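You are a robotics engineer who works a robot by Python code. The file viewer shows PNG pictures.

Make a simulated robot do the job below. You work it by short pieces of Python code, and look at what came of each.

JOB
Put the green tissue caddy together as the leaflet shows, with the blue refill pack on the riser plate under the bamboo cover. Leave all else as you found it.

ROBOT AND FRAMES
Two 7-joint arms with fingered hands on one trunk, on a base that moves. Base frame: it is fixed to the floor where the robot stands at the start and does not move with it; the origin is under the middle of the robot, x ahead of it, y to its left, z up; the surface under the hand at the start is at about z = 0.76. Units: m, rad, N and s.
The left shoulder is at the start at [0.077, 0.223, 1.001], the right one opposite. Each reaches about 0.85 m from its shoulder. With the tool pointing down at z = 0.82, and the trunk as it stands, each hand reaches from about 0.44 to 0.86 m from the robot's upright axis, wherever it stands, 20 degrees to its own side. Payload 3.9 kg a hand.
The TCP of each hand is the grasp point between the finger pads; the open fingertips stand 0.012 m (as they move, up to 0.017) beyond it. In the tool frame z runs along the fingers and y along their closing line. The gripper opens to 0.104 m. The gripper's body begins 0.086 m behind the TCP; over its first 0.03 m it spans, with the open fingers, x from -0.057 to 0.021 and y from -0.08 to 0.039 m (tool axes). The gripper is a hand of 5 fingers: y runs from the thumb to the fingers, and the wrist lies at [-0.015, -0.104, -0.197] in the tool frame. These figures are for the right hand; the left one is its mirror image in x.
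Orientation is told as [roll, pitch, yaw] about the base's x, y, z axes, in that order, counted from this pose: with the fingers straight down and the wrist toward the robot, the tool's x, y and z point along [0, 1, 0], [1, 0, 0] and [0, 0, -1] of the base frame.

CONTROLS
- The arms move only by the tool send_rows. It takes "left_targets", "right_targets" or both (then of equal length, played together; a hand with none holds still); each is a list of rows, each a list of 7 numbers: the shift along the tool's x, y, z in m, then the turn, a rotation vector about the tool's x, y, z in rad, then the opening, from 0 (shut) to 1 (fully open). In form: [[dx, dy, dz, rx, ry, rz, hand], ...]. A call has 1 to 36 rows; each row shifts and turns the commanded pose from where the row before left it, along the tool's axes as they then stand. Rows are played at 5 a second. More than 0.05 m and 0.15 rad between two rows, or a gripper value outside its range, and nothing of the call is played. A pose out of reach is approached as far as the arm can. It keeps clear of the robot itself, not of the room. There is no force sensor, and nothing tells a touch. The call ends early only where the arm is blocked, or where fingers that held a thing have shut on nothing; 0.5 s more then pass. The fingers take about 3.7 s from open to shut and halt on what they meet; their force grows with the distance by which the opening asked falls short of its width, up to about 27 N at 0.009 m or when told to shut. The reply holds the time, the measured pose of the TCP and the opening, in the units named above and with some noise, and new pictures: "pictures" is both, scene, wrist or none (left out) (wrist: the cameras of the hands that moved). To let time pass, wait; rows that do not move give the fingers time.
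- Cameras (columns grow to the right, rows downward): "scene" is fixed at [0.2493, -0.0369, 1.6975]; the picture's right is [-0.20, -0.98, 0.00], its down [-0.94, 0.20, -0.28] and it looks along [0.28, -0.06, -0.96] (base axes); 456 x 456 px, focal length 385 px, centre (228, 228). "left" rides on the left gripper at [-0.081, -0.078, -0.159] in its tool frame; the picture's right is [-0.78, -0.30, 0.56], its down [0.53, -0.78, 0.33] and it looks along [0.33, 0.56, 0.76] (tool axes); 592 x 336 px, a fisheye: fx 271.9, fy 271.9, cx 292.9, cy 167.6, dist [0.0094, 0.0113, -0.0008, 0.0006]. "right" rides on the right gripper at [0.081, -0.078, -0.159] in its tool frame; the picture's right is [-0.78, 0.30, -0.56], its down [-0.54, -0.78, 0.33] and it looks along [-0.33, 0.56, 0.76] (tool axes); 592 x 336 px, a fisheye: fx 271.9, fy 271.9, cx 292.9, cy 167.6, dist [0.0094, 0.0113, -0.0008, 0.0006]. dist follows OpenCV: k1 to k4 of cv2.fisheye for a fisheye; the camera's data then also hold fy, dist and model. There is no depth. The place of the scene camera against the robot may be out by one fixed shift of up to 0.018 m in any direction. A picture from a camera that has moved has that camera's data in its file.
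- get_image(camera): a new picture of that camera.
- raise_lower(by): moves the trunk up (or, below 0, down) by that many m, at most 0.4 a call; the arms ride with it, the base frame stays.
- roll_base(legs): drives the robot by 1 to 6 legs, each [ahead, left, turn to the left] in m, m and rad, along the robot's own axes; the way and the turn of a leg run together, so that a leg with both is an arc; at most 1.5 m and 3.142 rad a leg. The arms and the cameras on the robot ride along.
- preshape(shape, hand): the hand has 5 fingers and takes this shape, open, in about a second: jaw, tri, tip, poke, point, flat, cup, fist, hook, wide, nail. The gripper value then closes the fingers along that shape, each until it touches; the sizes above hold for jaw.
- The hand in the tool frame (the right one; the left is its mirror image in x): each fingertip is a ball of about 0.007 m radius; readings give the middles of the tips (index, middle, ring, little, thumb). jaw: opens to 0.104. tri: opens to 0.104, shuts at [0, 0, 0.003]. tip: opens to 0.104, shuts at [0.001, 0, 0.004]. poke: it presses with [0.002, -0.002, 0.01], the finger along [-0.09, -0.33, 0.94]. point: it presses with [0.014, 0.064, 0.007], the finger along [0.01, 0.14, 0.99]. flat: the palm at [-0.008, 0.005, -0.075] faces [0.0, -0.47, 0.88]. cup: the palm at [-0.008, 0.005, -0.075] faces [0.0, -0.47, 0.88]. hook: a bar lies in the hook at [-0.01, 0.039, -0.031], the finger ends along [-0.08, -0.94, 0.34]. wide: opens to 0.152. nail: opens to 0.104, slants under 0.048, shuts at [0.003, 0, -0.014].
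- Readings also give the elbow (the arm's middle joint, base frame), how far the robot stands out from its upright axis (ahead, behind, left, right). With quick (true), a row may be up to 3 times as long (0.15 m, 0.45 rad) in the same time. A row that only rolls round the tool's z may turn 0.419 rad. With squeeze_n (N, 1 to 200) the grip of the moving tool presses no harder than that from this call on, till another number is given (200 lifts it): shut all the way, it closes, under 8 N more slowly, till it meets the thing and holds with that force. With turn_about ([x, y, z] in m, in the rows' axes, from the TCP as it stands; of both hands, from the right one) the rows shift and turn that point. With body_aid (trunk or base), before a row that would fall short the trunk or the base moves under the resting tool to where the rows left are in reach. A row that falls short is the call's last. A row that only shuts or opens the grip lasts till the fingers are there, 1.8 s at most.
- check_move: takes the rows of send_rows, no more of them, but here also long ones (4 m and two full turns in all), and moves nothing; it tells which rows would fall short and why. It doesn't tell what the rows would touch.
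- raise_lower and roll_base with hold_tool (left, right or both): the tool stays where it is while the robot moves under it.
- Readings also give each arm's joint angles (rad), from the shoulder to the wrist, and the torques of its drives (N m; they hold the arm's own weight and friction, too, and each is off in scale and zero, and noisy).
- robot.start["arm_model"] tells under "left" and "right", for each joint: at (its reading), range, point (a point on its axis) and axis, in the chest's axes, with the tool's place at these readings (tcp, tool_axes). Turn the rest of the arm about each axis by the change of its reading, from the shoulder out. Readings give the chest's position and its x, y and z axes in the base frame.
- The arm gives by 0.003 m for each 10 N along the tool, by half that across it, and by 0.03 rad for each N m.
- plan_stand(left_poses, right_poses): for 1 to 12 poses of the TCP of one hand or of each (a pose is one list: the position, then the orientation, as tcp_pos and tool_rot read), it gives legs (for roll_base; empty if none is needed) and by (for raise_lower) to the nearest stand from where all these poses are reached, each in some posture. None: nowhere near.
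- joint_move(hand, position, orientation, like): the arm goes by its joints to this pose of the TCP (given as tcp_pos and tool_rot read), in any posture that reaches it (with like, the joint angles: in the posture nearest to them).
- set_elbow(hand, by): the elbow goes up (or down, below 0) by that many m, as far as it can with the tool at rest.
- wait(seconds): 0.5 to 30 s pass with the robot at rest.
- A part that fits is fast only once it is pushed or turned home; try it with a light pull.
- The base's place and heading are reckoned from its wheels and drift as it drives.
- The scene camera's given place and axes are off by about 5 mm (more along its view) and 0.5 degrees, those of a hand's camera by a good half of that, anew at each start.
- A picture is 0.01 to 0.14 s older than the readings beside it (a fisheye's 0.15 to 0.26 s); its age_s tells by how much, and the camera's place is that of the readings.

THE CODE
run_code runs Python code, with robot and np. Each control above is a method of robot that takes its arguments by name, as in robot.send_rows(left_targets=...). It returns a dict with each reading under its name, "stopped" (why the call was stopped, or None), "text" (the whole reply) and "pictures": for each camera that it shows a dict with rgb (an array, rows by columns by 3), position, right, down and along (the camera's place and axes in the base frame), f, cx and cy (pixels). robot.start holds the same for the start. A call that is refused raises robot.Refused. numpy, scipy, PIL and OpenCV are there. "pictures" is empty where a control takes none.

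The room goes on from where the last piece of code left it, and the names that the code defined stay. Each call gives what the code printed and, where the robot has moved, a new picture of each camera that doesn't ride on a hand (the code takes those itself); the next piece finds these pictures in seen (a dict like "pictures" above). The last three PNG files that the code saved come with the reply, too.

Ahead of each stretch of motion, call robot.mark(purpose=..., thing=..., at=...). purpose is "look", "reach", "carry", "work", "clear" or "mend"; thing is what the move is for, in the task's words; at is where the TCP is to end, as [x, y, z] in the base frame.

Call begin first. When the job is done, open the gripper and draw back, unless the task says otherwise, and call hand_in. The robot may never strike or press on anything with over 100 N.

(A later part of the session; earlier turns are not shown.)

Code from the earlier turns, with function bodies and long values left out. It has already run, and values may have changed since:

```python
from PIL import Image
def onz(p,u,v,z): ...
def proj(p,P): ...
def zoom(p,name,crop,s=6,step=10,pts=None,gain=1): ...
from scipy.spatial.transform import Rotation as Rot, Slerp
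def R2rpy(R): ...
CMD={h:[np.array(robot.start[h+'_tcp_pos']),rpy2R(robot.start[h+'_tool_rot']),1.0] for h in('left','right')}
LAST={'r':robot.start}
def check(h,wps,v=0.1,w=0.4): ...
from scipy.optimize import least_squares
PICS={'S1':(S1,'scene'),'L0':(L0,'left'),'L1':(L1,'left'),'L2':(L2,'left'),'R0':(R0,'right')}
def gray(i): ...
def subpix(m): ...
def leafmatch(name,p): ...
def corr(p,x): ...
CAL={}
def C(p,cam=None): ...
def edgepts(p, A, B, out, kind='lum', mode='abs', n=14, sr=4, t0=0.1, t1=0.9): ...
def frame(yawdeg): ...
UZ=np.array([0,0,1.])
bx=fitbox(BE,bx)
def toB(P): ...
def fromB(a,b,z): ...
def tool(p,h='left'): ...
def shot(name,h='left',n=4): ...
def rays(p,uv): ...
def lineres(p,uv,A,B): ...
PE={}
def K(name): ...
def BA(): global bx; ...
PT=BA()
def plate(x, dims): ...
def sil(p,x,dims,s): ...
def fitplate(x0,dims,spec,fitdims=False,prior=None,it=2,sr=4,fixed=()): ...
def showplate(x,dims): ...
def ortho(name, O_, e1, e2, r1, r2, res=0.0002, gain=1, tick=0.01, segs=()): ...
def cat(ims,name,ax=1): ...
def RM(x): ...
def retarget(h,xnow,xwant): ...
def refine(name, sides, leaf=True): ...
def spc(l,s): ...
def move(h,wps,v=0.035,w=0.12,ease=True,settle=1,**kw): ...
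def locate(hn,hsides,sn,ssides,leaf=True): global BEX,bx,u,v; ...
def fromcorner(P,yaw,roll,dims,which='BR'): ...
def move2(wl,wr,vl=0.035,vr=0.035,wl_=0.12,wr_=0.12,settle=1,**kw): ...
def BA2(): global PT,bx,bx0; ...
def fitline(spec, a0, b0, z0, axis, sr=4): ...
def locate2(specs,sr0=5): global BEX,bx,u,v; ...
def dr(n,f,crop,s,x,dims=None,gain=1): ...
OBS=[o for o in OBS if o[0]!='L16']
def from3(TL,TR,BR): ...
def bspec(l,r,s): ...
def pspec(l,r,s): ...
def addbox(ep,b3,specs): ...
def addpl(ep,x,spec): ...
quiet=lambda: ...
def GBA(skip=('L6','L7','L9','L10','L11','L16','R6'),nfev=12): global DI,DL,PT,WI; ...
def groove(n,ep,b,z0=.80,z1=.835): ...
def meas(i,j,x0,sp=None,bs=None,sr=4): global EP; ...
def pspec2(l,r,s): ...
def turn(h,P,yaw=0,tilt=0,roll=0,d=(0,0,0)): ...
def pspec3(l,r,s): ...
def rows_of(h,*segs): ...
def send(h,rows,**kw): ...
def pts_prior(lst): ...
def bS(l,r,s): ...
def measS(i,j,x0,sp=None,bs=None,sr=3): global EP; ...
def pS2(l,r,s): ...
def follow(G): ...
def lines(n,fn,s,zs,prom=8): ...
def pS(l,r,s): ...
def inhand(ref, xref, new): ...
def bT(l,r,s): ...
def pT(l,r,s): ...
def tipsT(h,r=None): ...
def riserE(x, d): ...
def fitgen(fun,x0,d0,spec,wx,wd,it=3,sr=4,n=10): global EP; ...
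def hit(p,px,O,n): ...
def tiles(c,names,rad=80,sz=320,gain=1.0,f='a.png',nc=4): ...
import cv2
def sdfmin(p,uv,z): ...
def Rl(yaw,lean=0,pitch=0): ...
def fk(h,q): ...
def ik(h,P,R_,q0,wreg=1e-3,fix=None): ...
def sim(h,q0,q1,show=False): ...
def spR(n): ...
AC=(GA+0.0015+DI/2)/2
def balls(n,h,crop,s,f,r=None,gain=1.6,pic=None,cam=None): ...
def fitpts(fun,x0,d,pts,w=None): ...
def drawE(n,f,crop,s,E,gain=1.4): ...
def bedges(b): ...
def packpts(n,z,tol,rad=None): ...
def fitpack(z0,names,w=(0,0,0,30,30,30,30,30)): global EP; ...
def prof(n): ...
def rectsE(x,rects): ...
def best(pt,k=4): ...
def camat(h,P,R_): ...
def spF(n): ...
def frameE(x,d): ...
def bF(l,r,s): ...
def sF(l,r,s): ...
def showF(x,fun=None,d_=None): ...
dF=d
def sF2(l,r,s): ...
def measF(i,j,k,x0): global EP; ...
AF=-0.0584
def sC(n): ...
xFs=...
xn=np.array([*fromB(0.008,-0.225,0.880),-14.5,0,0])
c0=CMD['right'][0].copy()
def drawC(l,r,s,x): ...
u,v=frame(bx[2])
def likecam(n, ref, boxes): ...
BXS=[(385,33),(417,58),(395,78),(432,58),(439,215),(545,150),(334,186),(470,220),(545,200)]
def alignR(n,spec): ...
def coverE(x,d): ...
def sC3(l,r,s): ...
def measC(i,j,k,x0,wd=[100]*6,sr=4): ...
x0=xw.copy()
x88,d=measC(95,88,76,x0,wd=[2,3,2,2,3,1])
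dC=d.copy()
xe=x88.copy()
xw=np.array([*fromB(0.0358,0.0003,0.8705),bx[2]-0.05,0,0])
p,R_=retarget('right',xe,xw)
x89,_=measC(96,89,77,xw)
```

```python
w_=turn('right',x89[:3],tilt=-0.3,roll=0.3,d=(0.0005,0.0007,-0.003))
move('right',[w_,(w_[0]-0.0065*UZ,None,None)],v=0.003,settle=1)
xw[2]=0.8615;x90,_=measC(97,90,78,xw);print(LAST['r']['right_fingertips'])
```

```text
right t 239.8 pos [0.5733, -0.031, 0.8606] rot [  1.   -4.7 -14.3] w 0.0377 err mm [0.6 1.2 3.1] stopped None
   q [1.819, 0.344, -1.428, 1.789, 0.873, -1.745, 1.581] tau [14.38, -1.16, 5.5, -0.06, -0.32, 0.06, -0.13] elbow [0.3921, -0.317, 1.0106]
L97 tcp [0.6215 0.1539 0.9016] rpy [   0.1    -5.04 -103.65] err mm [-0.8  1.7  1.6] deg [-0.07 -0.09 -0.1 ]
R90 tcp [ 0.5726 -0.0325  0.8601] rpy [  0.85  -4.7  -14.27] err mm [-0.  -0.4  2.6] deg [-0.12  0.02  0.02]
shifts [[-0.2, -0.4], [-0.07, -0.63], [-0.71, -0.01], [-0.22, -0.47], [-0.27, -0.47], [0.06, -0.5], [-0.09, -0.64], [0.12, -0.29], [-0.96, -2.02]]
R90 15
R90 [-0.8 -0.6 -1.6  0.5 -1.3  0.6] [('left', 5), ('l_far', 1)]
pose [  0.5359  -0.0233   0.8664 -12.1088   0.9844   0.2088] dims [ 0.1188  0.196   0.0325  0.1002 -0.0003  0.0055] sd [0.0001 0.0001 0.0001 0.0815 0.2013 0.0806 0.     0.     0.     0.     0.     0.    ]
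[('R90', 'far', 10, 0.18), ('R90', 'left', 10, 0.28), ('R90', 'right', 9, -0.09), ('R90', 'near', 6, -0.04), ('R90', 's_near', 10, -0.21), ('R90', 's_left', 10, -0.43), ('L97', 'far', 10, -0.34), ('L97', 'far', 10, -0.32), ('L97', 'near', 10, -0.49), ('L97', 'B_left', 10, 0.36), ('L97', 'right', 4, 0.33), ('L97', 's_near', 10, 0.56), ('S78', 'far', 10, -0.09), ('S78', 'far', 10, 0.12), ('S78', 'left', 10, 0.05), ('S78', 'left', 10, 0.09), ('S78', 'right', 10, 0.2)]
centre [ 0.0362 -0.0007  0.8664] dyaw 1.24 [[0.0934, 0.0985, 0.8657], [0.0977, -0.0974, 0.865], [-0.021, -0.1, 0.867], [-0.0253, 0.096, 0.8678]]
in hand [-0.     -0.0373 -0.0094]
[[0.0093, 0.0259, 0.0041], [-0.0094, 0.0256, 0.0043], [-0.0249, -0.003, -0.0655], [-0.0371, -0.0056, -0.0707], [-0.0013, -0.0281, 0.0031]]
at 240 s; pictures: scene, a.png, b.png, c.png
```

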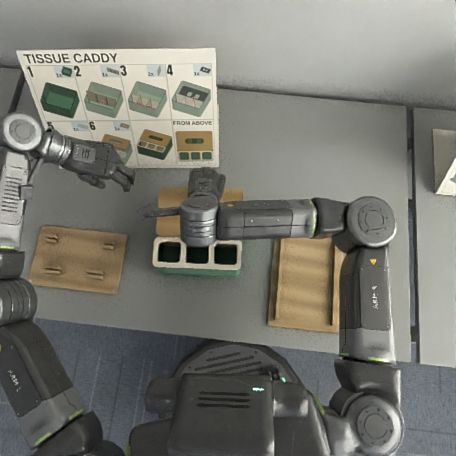

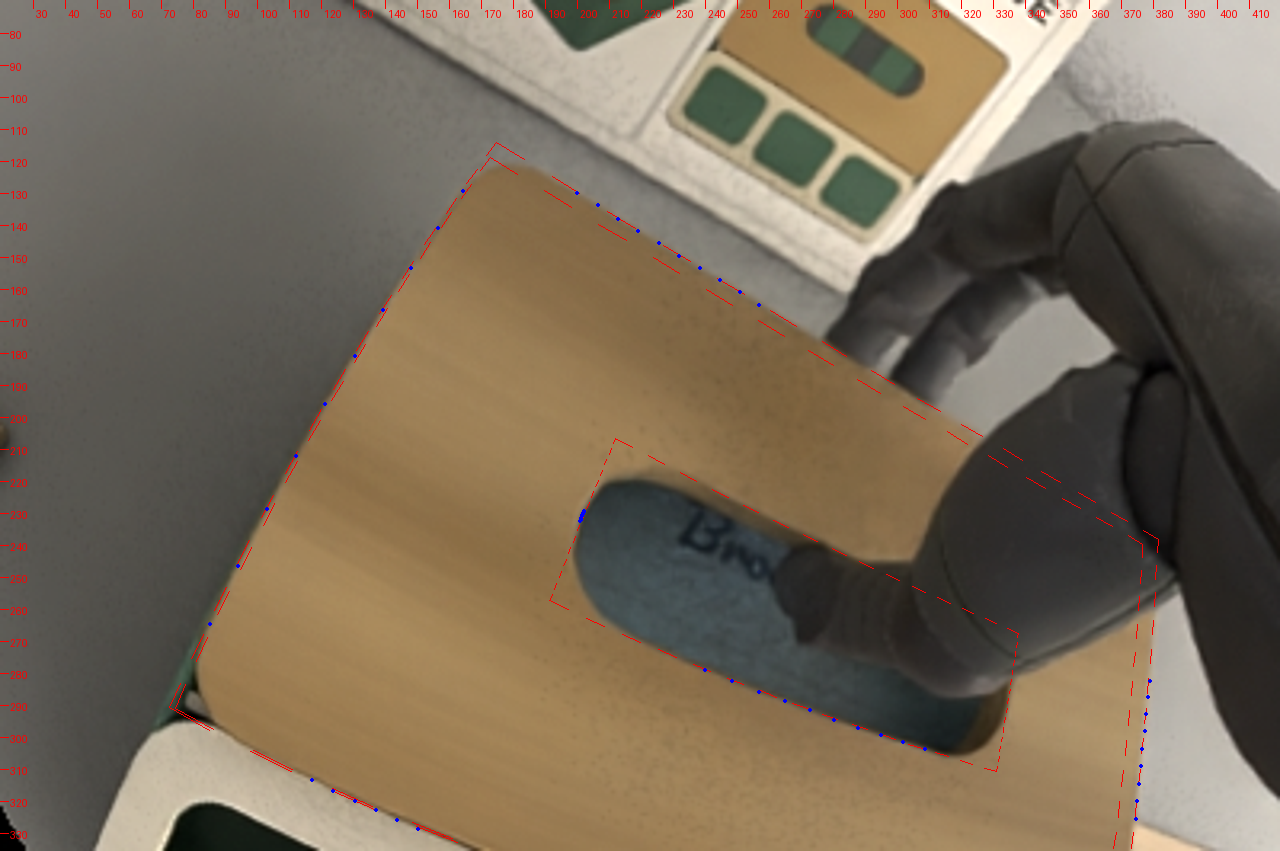

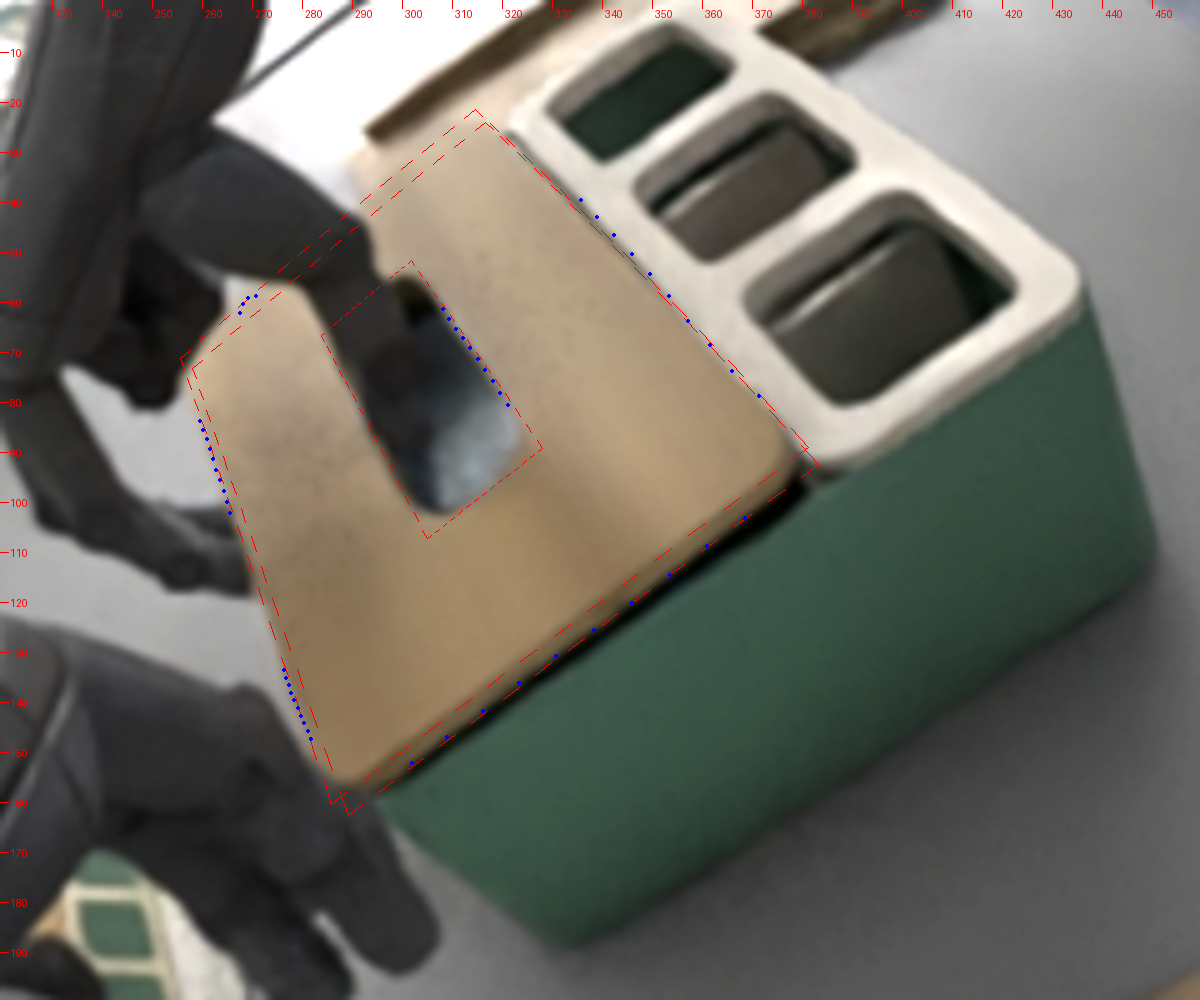

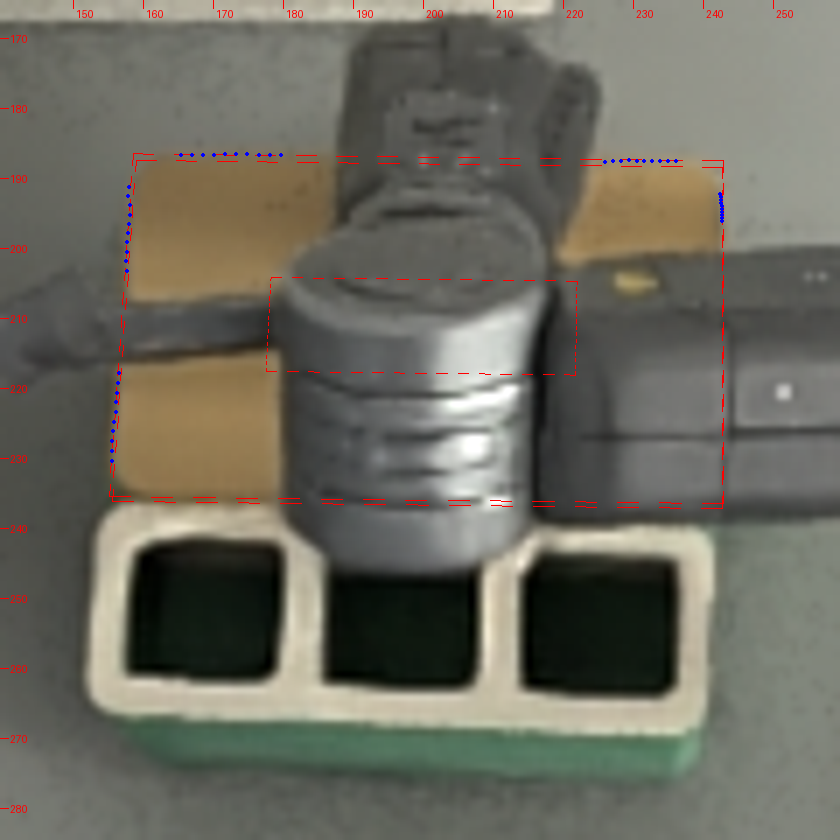

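```python
drawC('L97','R90','S78',x90)
```

```text
at 240 s; pictures: a.png, b.png, c.png
```

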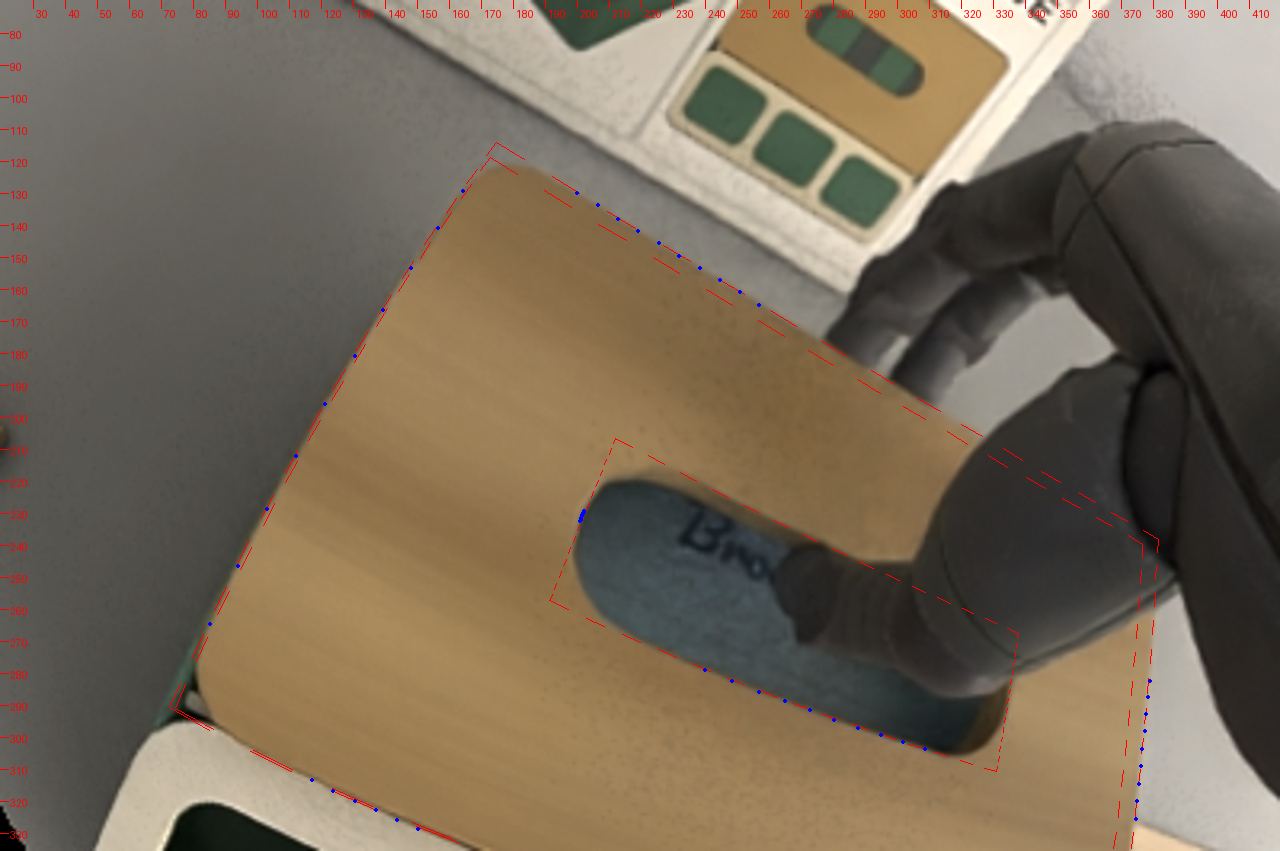

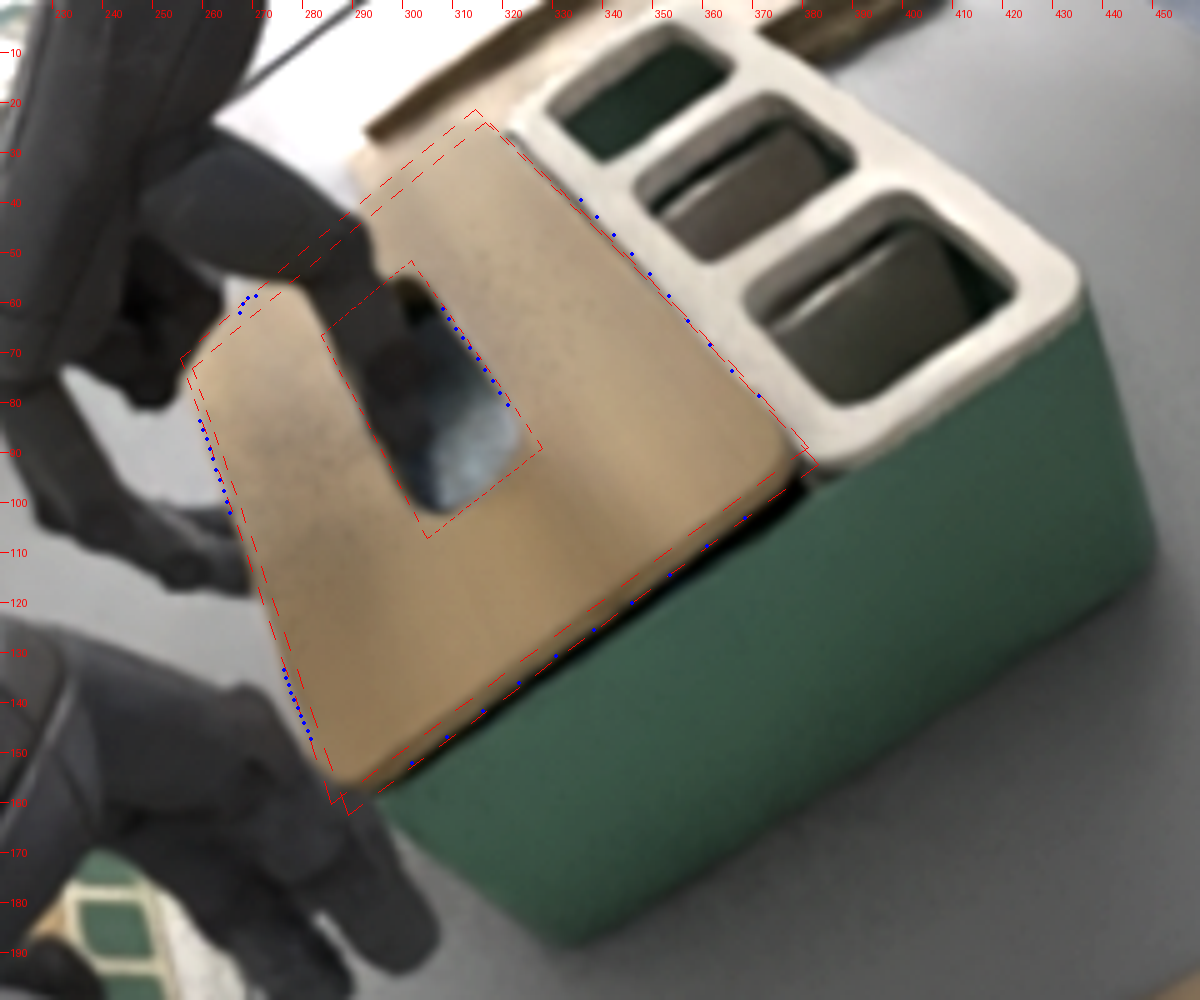

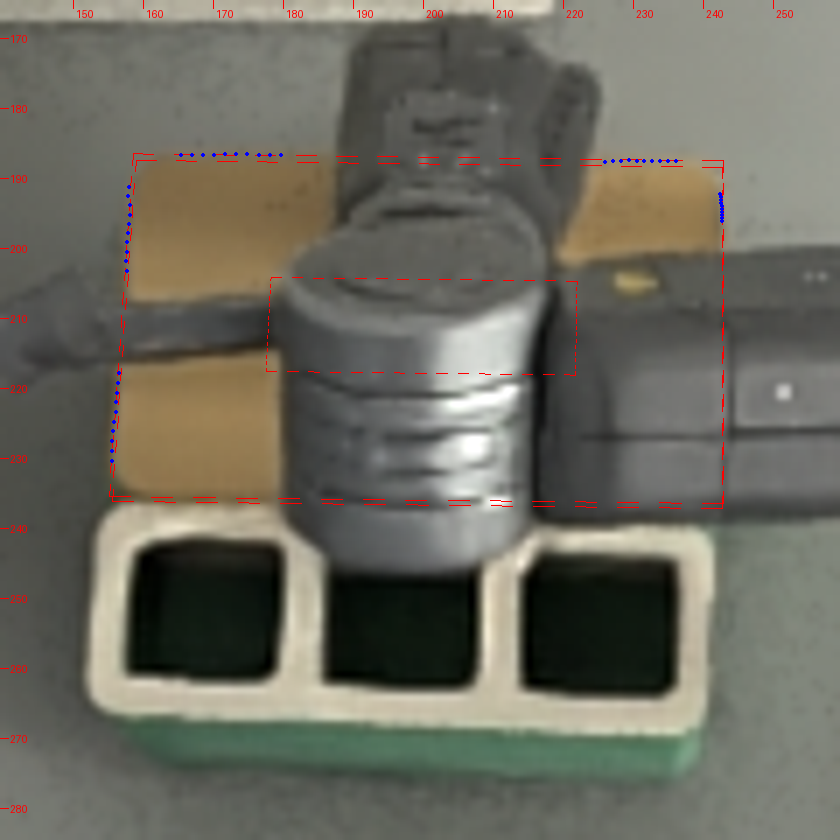

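```python
for n,x in (('R89',x89),('R90',x90)):
    p=PICS[n][0];t,Rt=tool(p,'right');tips=np.array(p['r']['right_fingertips'])[[0,1,4]]
    print(n,toB(t).round(4),tips.tolist())
    for tp in tips:
        P=t+Rt@tp;print('  box',toB(P).round(4),' cover',(RM(x).T@(P-x[:3])).round(4))
A=zoom(K('L96'),'a.png',(220,70,320,170),6,gain=1.6);B=zoom(K('L97'),'b.png',(220,70,320,170),6,gain=1.6)
Image.fromarray(np.hstack([np.array(Image.open('a.png')),np.array(Image.open('b.png'))])).save('a.png')
zoom(K('L96'),'b.png',(220,0,460,200),5,gain=1.3);zoom(K('L97'),'c.png',(220,0,460,200),5,gain=1.3)
```

```text
R89 [ 0.0719 -0.002   0.8656] [[0.0093, 0.0259, 0.0041], [-0.0094, 0.0256, 0.0043], [0.0004, -0.0277, 0.0024]]
  box [0.0982 0.0069 0.8634]  cover [ 0.0633  0.0071 -0.0059]
  box [ 0.0976 -0.0118  0.863 ]  cover [ 0.0627 -0.0115 -0.0065]
  box [ 0.0445 -0.0011  0.8612]  cover [ 0.0096 -0.0008 -0.0089]
R90 [ 0.0741 -0.0012  0.8601] [[0.0093, 0.0259, 0.0041], [-0.0094, 0.0256, 0.0043], [-0.0013, -0.0281, 0.0031]]
  box [0.1004 0.0078 0.8583]  cover [ 0.0645  0.0071 -0.007 ]
  box [ 0.0998 -0.0109  0.8578]  cover [ 0.0635 -0.0116 -0.0075]
  box [ 0.0463 -0.002   0.8547]  cover [ 0.0103 -0.0015 -0.0115]
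at 240 s; pictures: a.png, b.png, c.png
```

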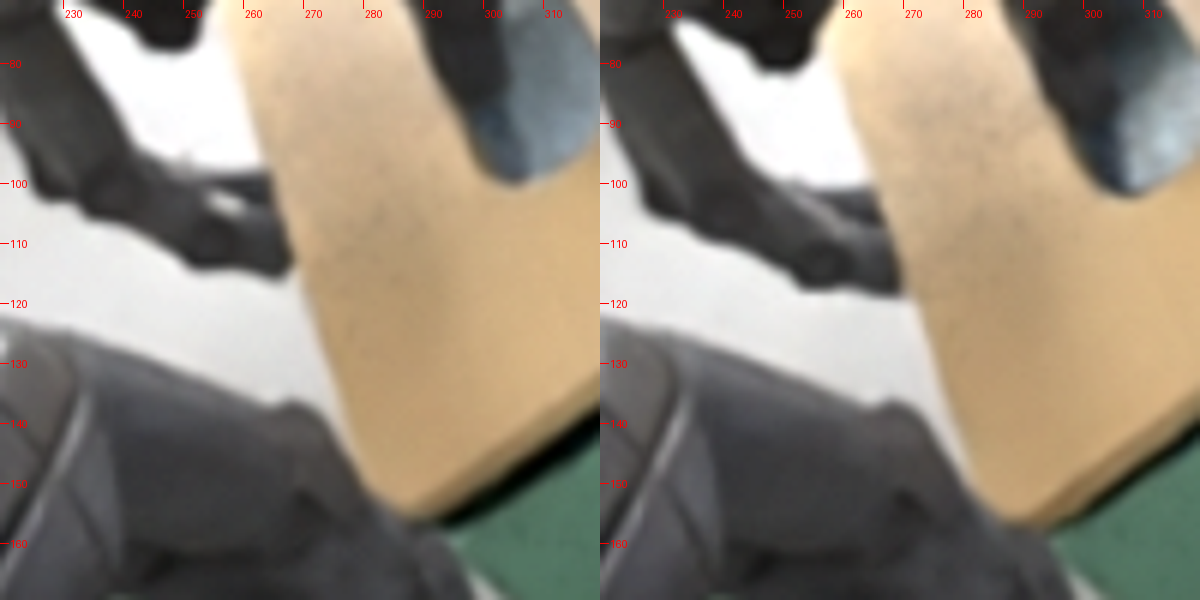

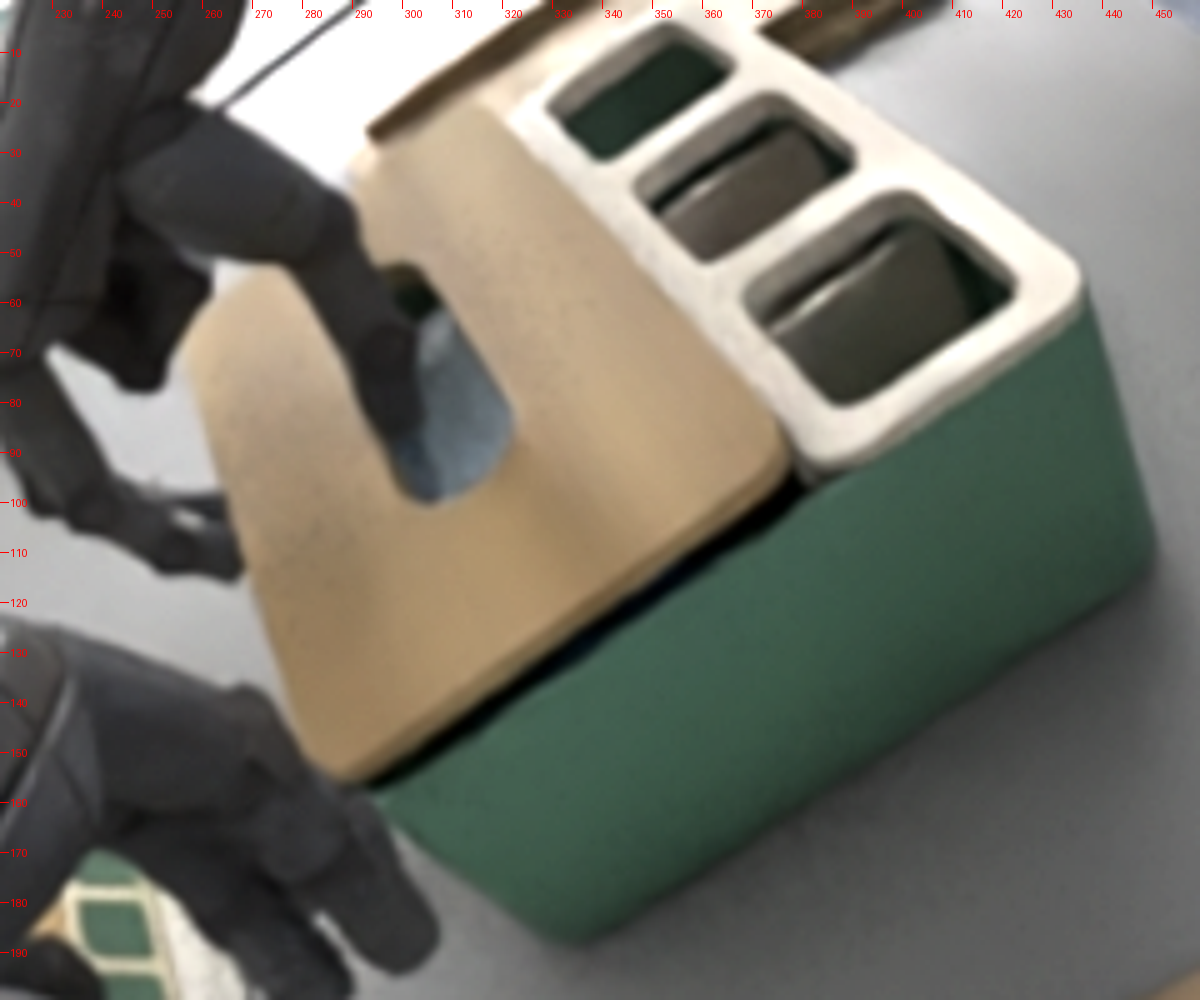

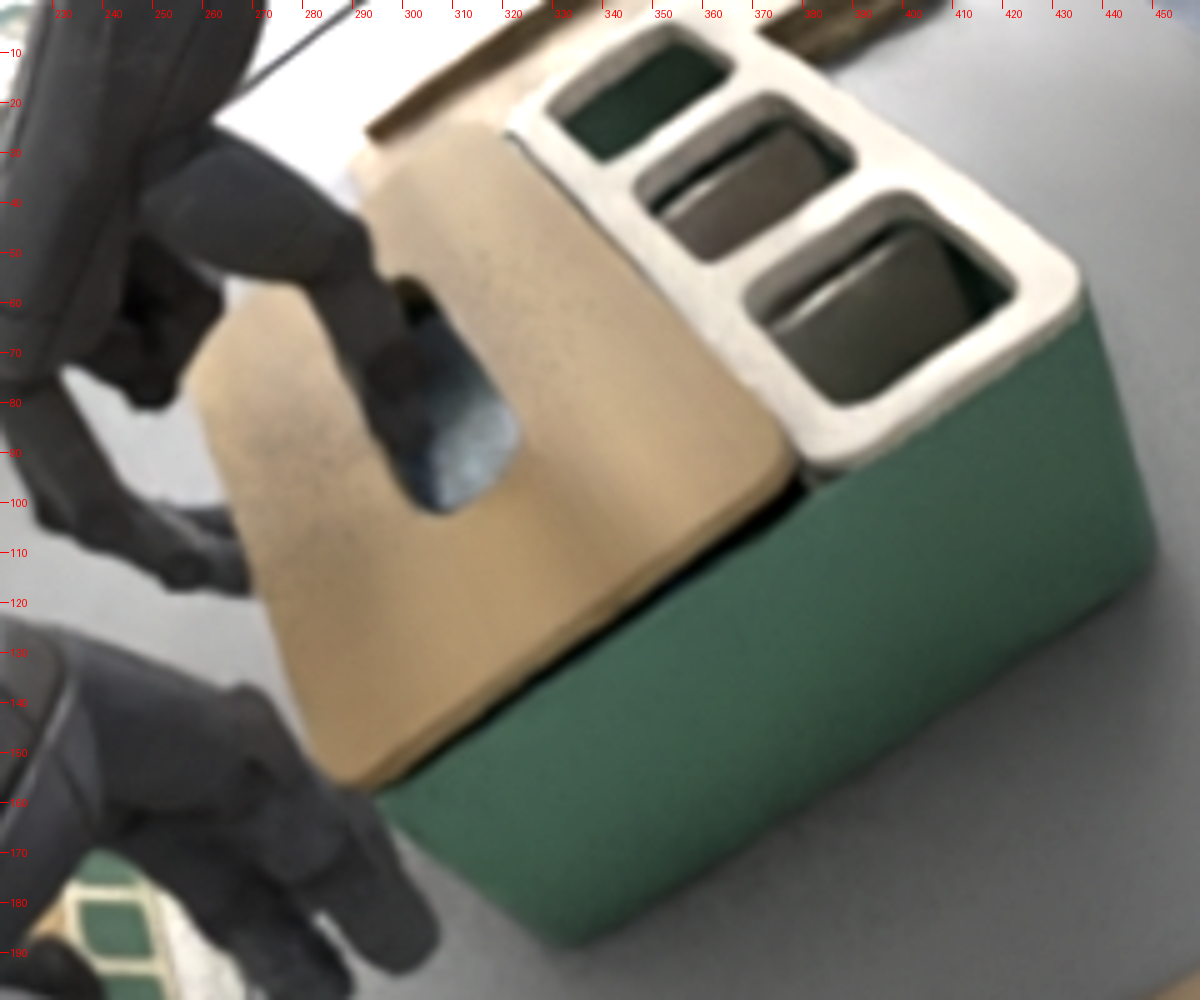

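```python
Pn=x90[:3]-0.0594*u
wp=turn('right',Pn,tilt=-3.3,d=(0,0,0.0035))
# yaw back about the cover's centre at the same time
dR=Rot.from_rotvec(np.radians(-1.0)*UZ).as_matrix()
wp=(x90[:3]+dR@(wp[0]-x90[:3]),dR@wp[1],None)
print(toB(wp[0]),np.degrees(R2rpy(wp[1])));print(check('right',[wp]))
robot.mark(purpose='mend',thing='bamboo cover',at=wp[0].tolist())
move('right',[wp],v=0.004,w=0.02)
x0=x90.copy();x0[2]+=0.004;x0[3]-=1;x0[4]-=3.3
x91,d91=measC(98,91,79,x0);print(x91)
```

```text
[ 0.07437945 -0.0014595   0.86661791] [  1.02992265  -7.99252321 -15.31044723]
every row is in reach
right fingertips at the last pose, as now bent (base frame): [[0.601, -0.03, 0.867], [0.596, -0.048, 0.867], [0.554, -0.054, 0.932], [0.548, -0.065, 0.936], [0.546, -0.026, 0.86]]
None
right t 241.4 pos [0.5737, -0.0327, 0.8678] rot [  0.9  -8.  -15.1] w 0.0377 err mm [0.9 0.2 1.2] stopped None
   q [1.829, 0.339, -1.442, 1.82, 0.827, -1.773, 1.616] tau [16.72, -0.36, 7.34, -0.21, -0.97, 0.11, -0.01] elbow [0.3906, -0.3155, 1.0128]
L98 tcp [0.6218 0.154  0.9018] rpy [   0.11   -5.04 -103.65] err mm [-0.6  1.8  1.8] deg [-0.06 -0.09 -0.1 ]
R91 tcp [ 0.5735 -0.0323  0.8667] rpy [  0.89  -7.85 -15.17] err mm [0.7 0.6 0.1] deg [-0.1   0.18  0.12]
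shifts [[-0.16, -0.37], [0.06, -0.64], [-0.77, -0.03], [0.09, -0.58], [-0.24, -0.61], [-0.0, -0.39], [0.43, -0.6], [-0.2, -0.57], [0.99, 1.02]]
R91 21
R91 [-1.3  0.3 -0.9 -2.  -1.4 -2.5] [('left', 4), ('l_far', 0)]
pose [  0.5359  -0.0216   0.8681 -14.2842  -3.3872   1.4711] dims [ 0.1188  0.196   0.0325  0.1002 -0.0003  0.0055] sd [0.0001 0.0001 0.0001 0.1062 0.2122 0.0779 0.     0.     0.     0.     0.     0.    ]
[('R91', 'far', 10, 0.06), ('R91', 'left', 10, 0.16), ('R91', 'right', 9, 0.04), ('R91', 's_near', 10, -0.19), ('R91', 's_left', 10, -0.25), ('L98', 'far', 6, -0.24), ('L98', 'far', 10, -0.27), ('L98', 'near', 10, -1.09), ('L98', 'B_left', 10, 0.07), ('L98', 'right', 9, 0.32), ('L98', 's_near', 10, 0.79), ('S79', 'far', 10, 0.01), ('S79', 'far', 10, -0.07), ('S79', 'left', 10, 0.43), ('S79', 'left', 9, 0.12), ('S79', 'right', 10, 0.2)]
centre [0.0359 0.0011 0.8681] dyaw -0.93 [[0.0966, 0.098, 0.8741], [0.0937, -0.0979, 0.8691], [-0.0249, -0.0959, 0.862], [-0.022, 0.1, 0.8671]]
in hand [ 0.0006 -0.0385 -0.0067]
[  0.53593113  -0.0215513    0.86806749 -14.28421597  -3.38720933   1.47105695]
at 241 s; pictures: scene, a.png, b.png, c.png
```

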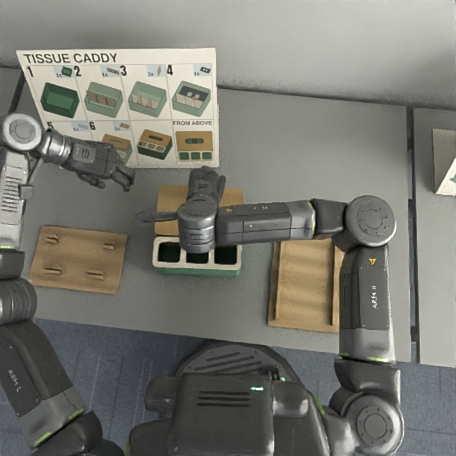

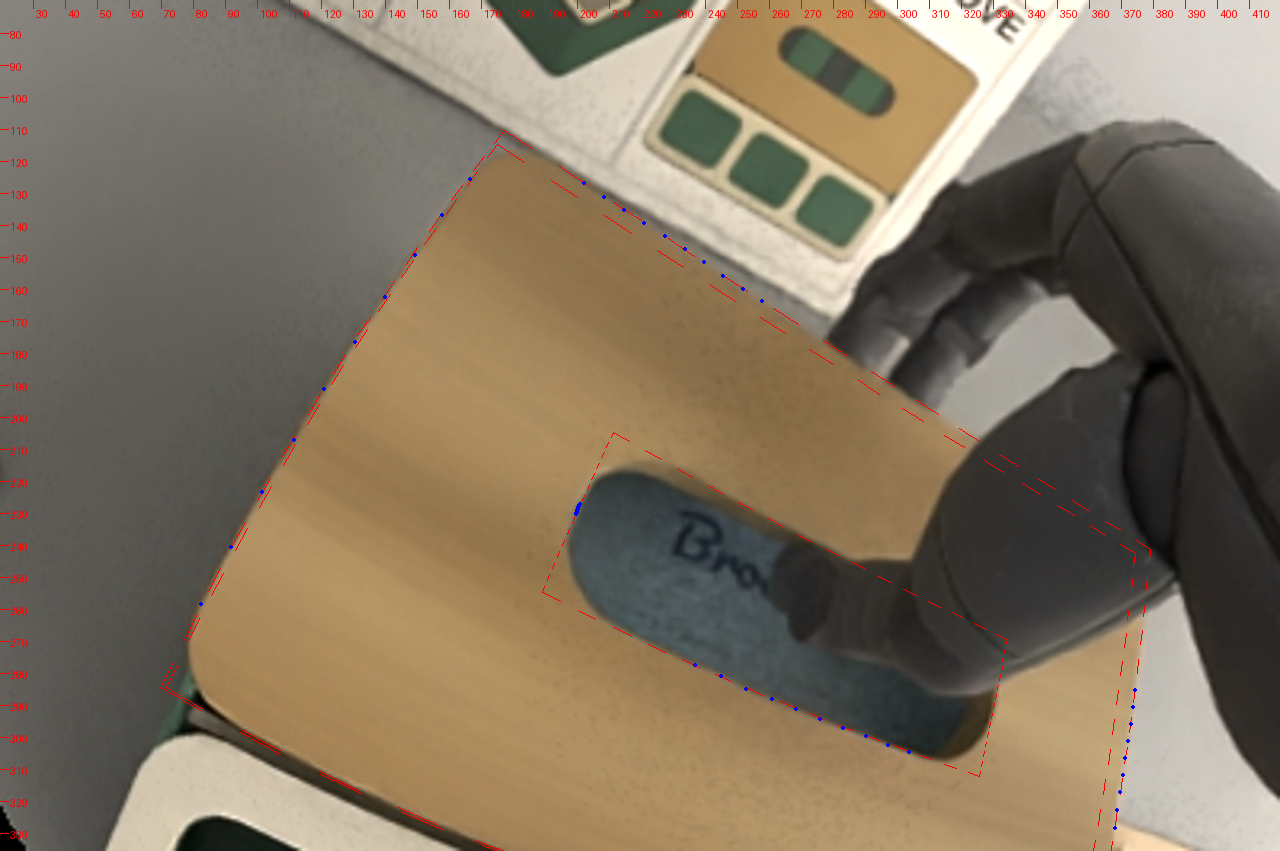

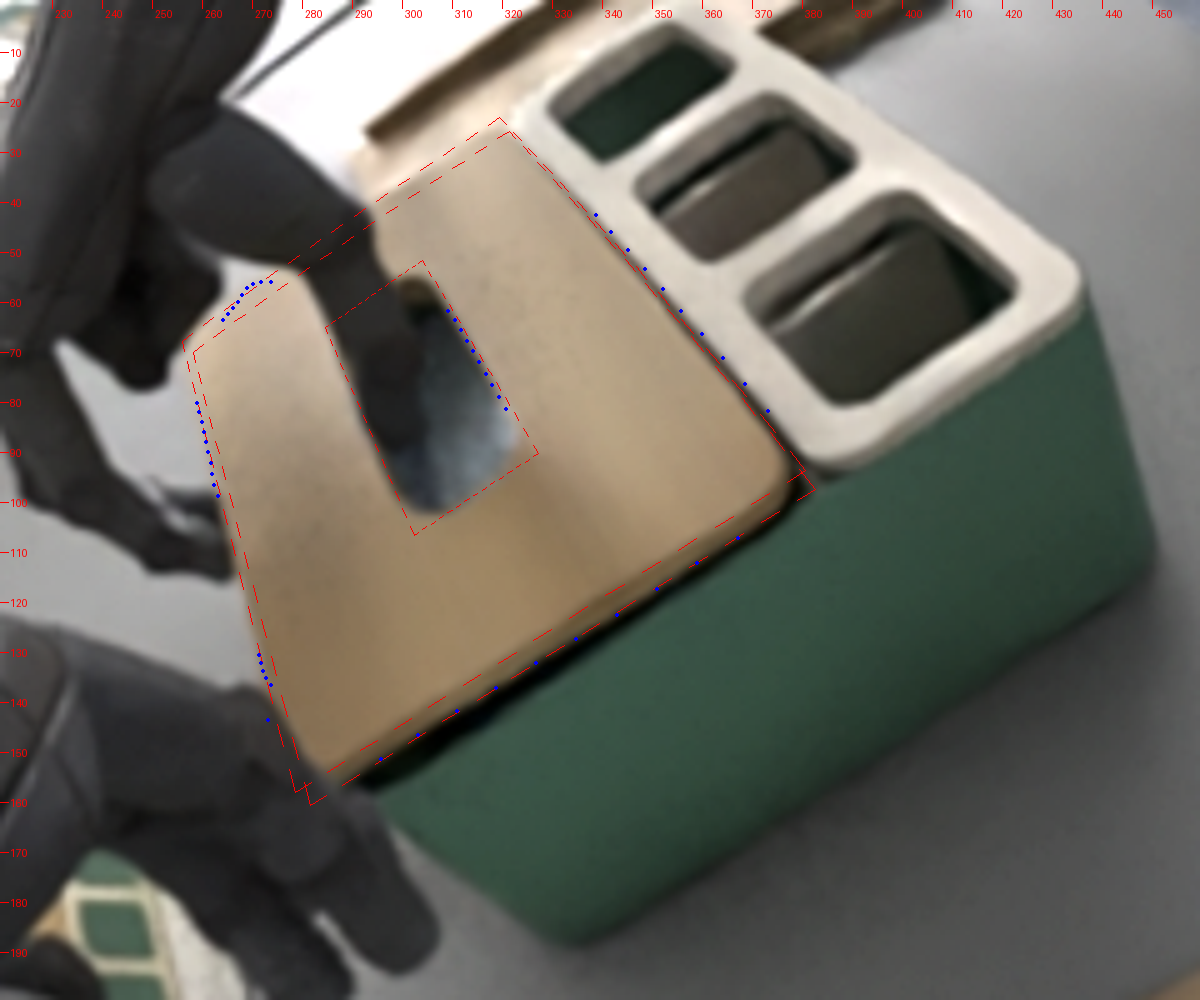

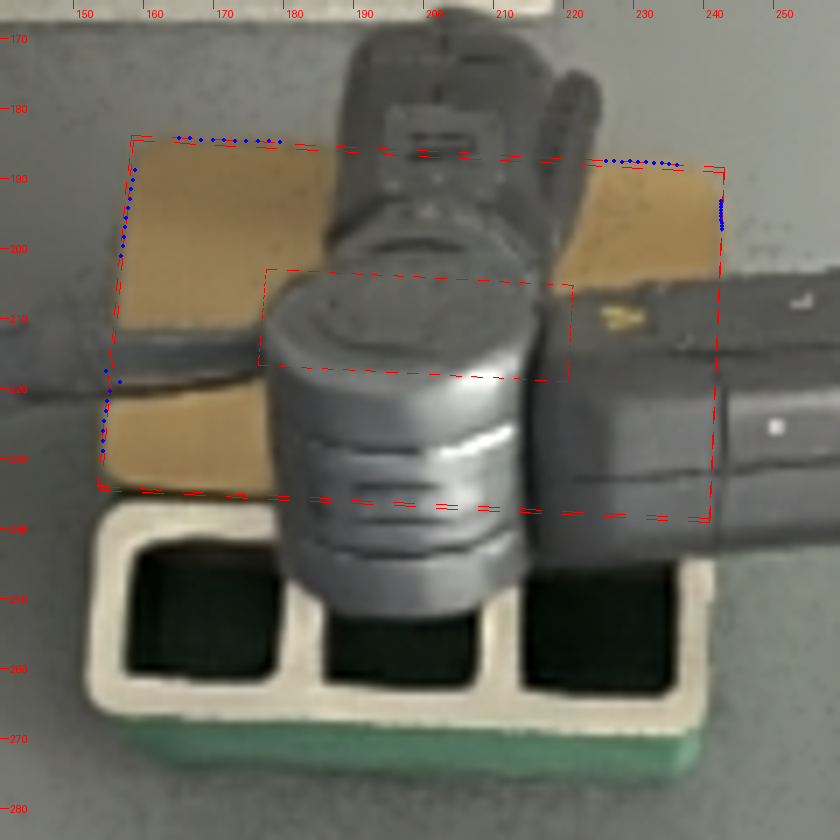

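```python
Pf=x91[:3]+0.0594*u
w1=turn('right',Pf,yaw=0.95)
w2=(w1[0]-0.0025*UZ-0.0005*u,w1[1],None)
robot.mark(purpose='carry',thing='bamboo cover',at=w2[0].tolist())
move('right',[w1,w2],v=0.002,w=0.01)
x0=x91.copy();x0[2]-=0.0025;x0[3]+=0.95;x0[5]=0.3;x0[:3]-=0.001*v
x92,d92=measC(99,92,80,x0);print(x92)
```

```text
right t 242.5 pos [0.5718, -0.0336, 0.865] rot [  0.8  -8.  -14.4] w 0.0378 err mm [-0.5 -0.5  0.9] stopped None
   q [1.822, 0.346, -1.445, 1.827, 0.82, -1.763, 1.609] tau [16.67, -0.13, 7.21, 0.33, -1.01, 0.06, 0.0] elbow [0.393, -0.3195, 1.0093]
L99 tcp [0.6217 0.154  0.9017] rpy [   0.09   -5.05 -103.65] err mm [-0.7  1.8  1.7] deg [-0.07 -0.08 -0.1 ]
R92 tcp [ 0.572  -0.0332  0.8632] rpy [  0.76  -7.98 -14.37] err mm [-0.4 -0.1 -0.9] deg [-0.25  0.07 -0.05]
shifts [[-0.27, -0.5], [0.03, -0.81], [-1.05, -0.2], [0.09, -0.72], [-0.38, -0.79], [-0.35, -0.61], [0.21, -0.77], [0.2, -0.5], [1.02, 0.96]]
R92 21
R92 [-0.2 -1.1 -1.5  1.3  1.4  0.9] [('left', 5), ('l_far', 0)]
pose [  0.5353  -0.0222   0.8674 -13.2198  -4.0934   0.9918] dims [ 0.1188  0.196   0.0325  0.1002 -0.0003  0.0055] sd [0.0001 0.0001 0.0002 0.1065 0.2422 0.0825 0.     0.     0.     0.     0.     0.    ]
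[('R92', 'far', 10, -0.18), ('R92', 'left', 6, 0.9), ('R92', 'right', 9, -0.11), ('R92', 'near', 7, -1.25), ('R92', 's_near', 10, 0.15), ('R92', 's_left', 10, -0.32), ('L99', 'far', 5, -1.2), ('L99', 'far', 10, 0.01), ('L99', 'near', 10, -0.37), ('L99', 'B_left', 10, -0.26), ('L99', 'right', 8, 0.34), ('L99', 's_near', 10, 1.34), ('S80', 'far', 10, -0.15), ('S80', 'far', 10, 0.65), ('S80', 'left', 10, 0.51), ('S80', 'left', 10, -0.17), ('S80', 'right', 10, 0.17)]
centre [0.0354 0.0003 0.8674] dyaw 0.13 [[0.0943, 0.0984, 0.8733], [0.095, -0.0975, 0.8699], [-0.0235, -0.0978, 0.8614], [-0.0242, 0.0981, 0.8648]]
in hand [ 0.0017 -0.0373 -0.0094]
[  0.53529337  -0.02217939   0.86737513 -13.21977416  -4.09338697   0.99176747]
at 242 s; pictures: scene, a.png, b.png, c.png
```

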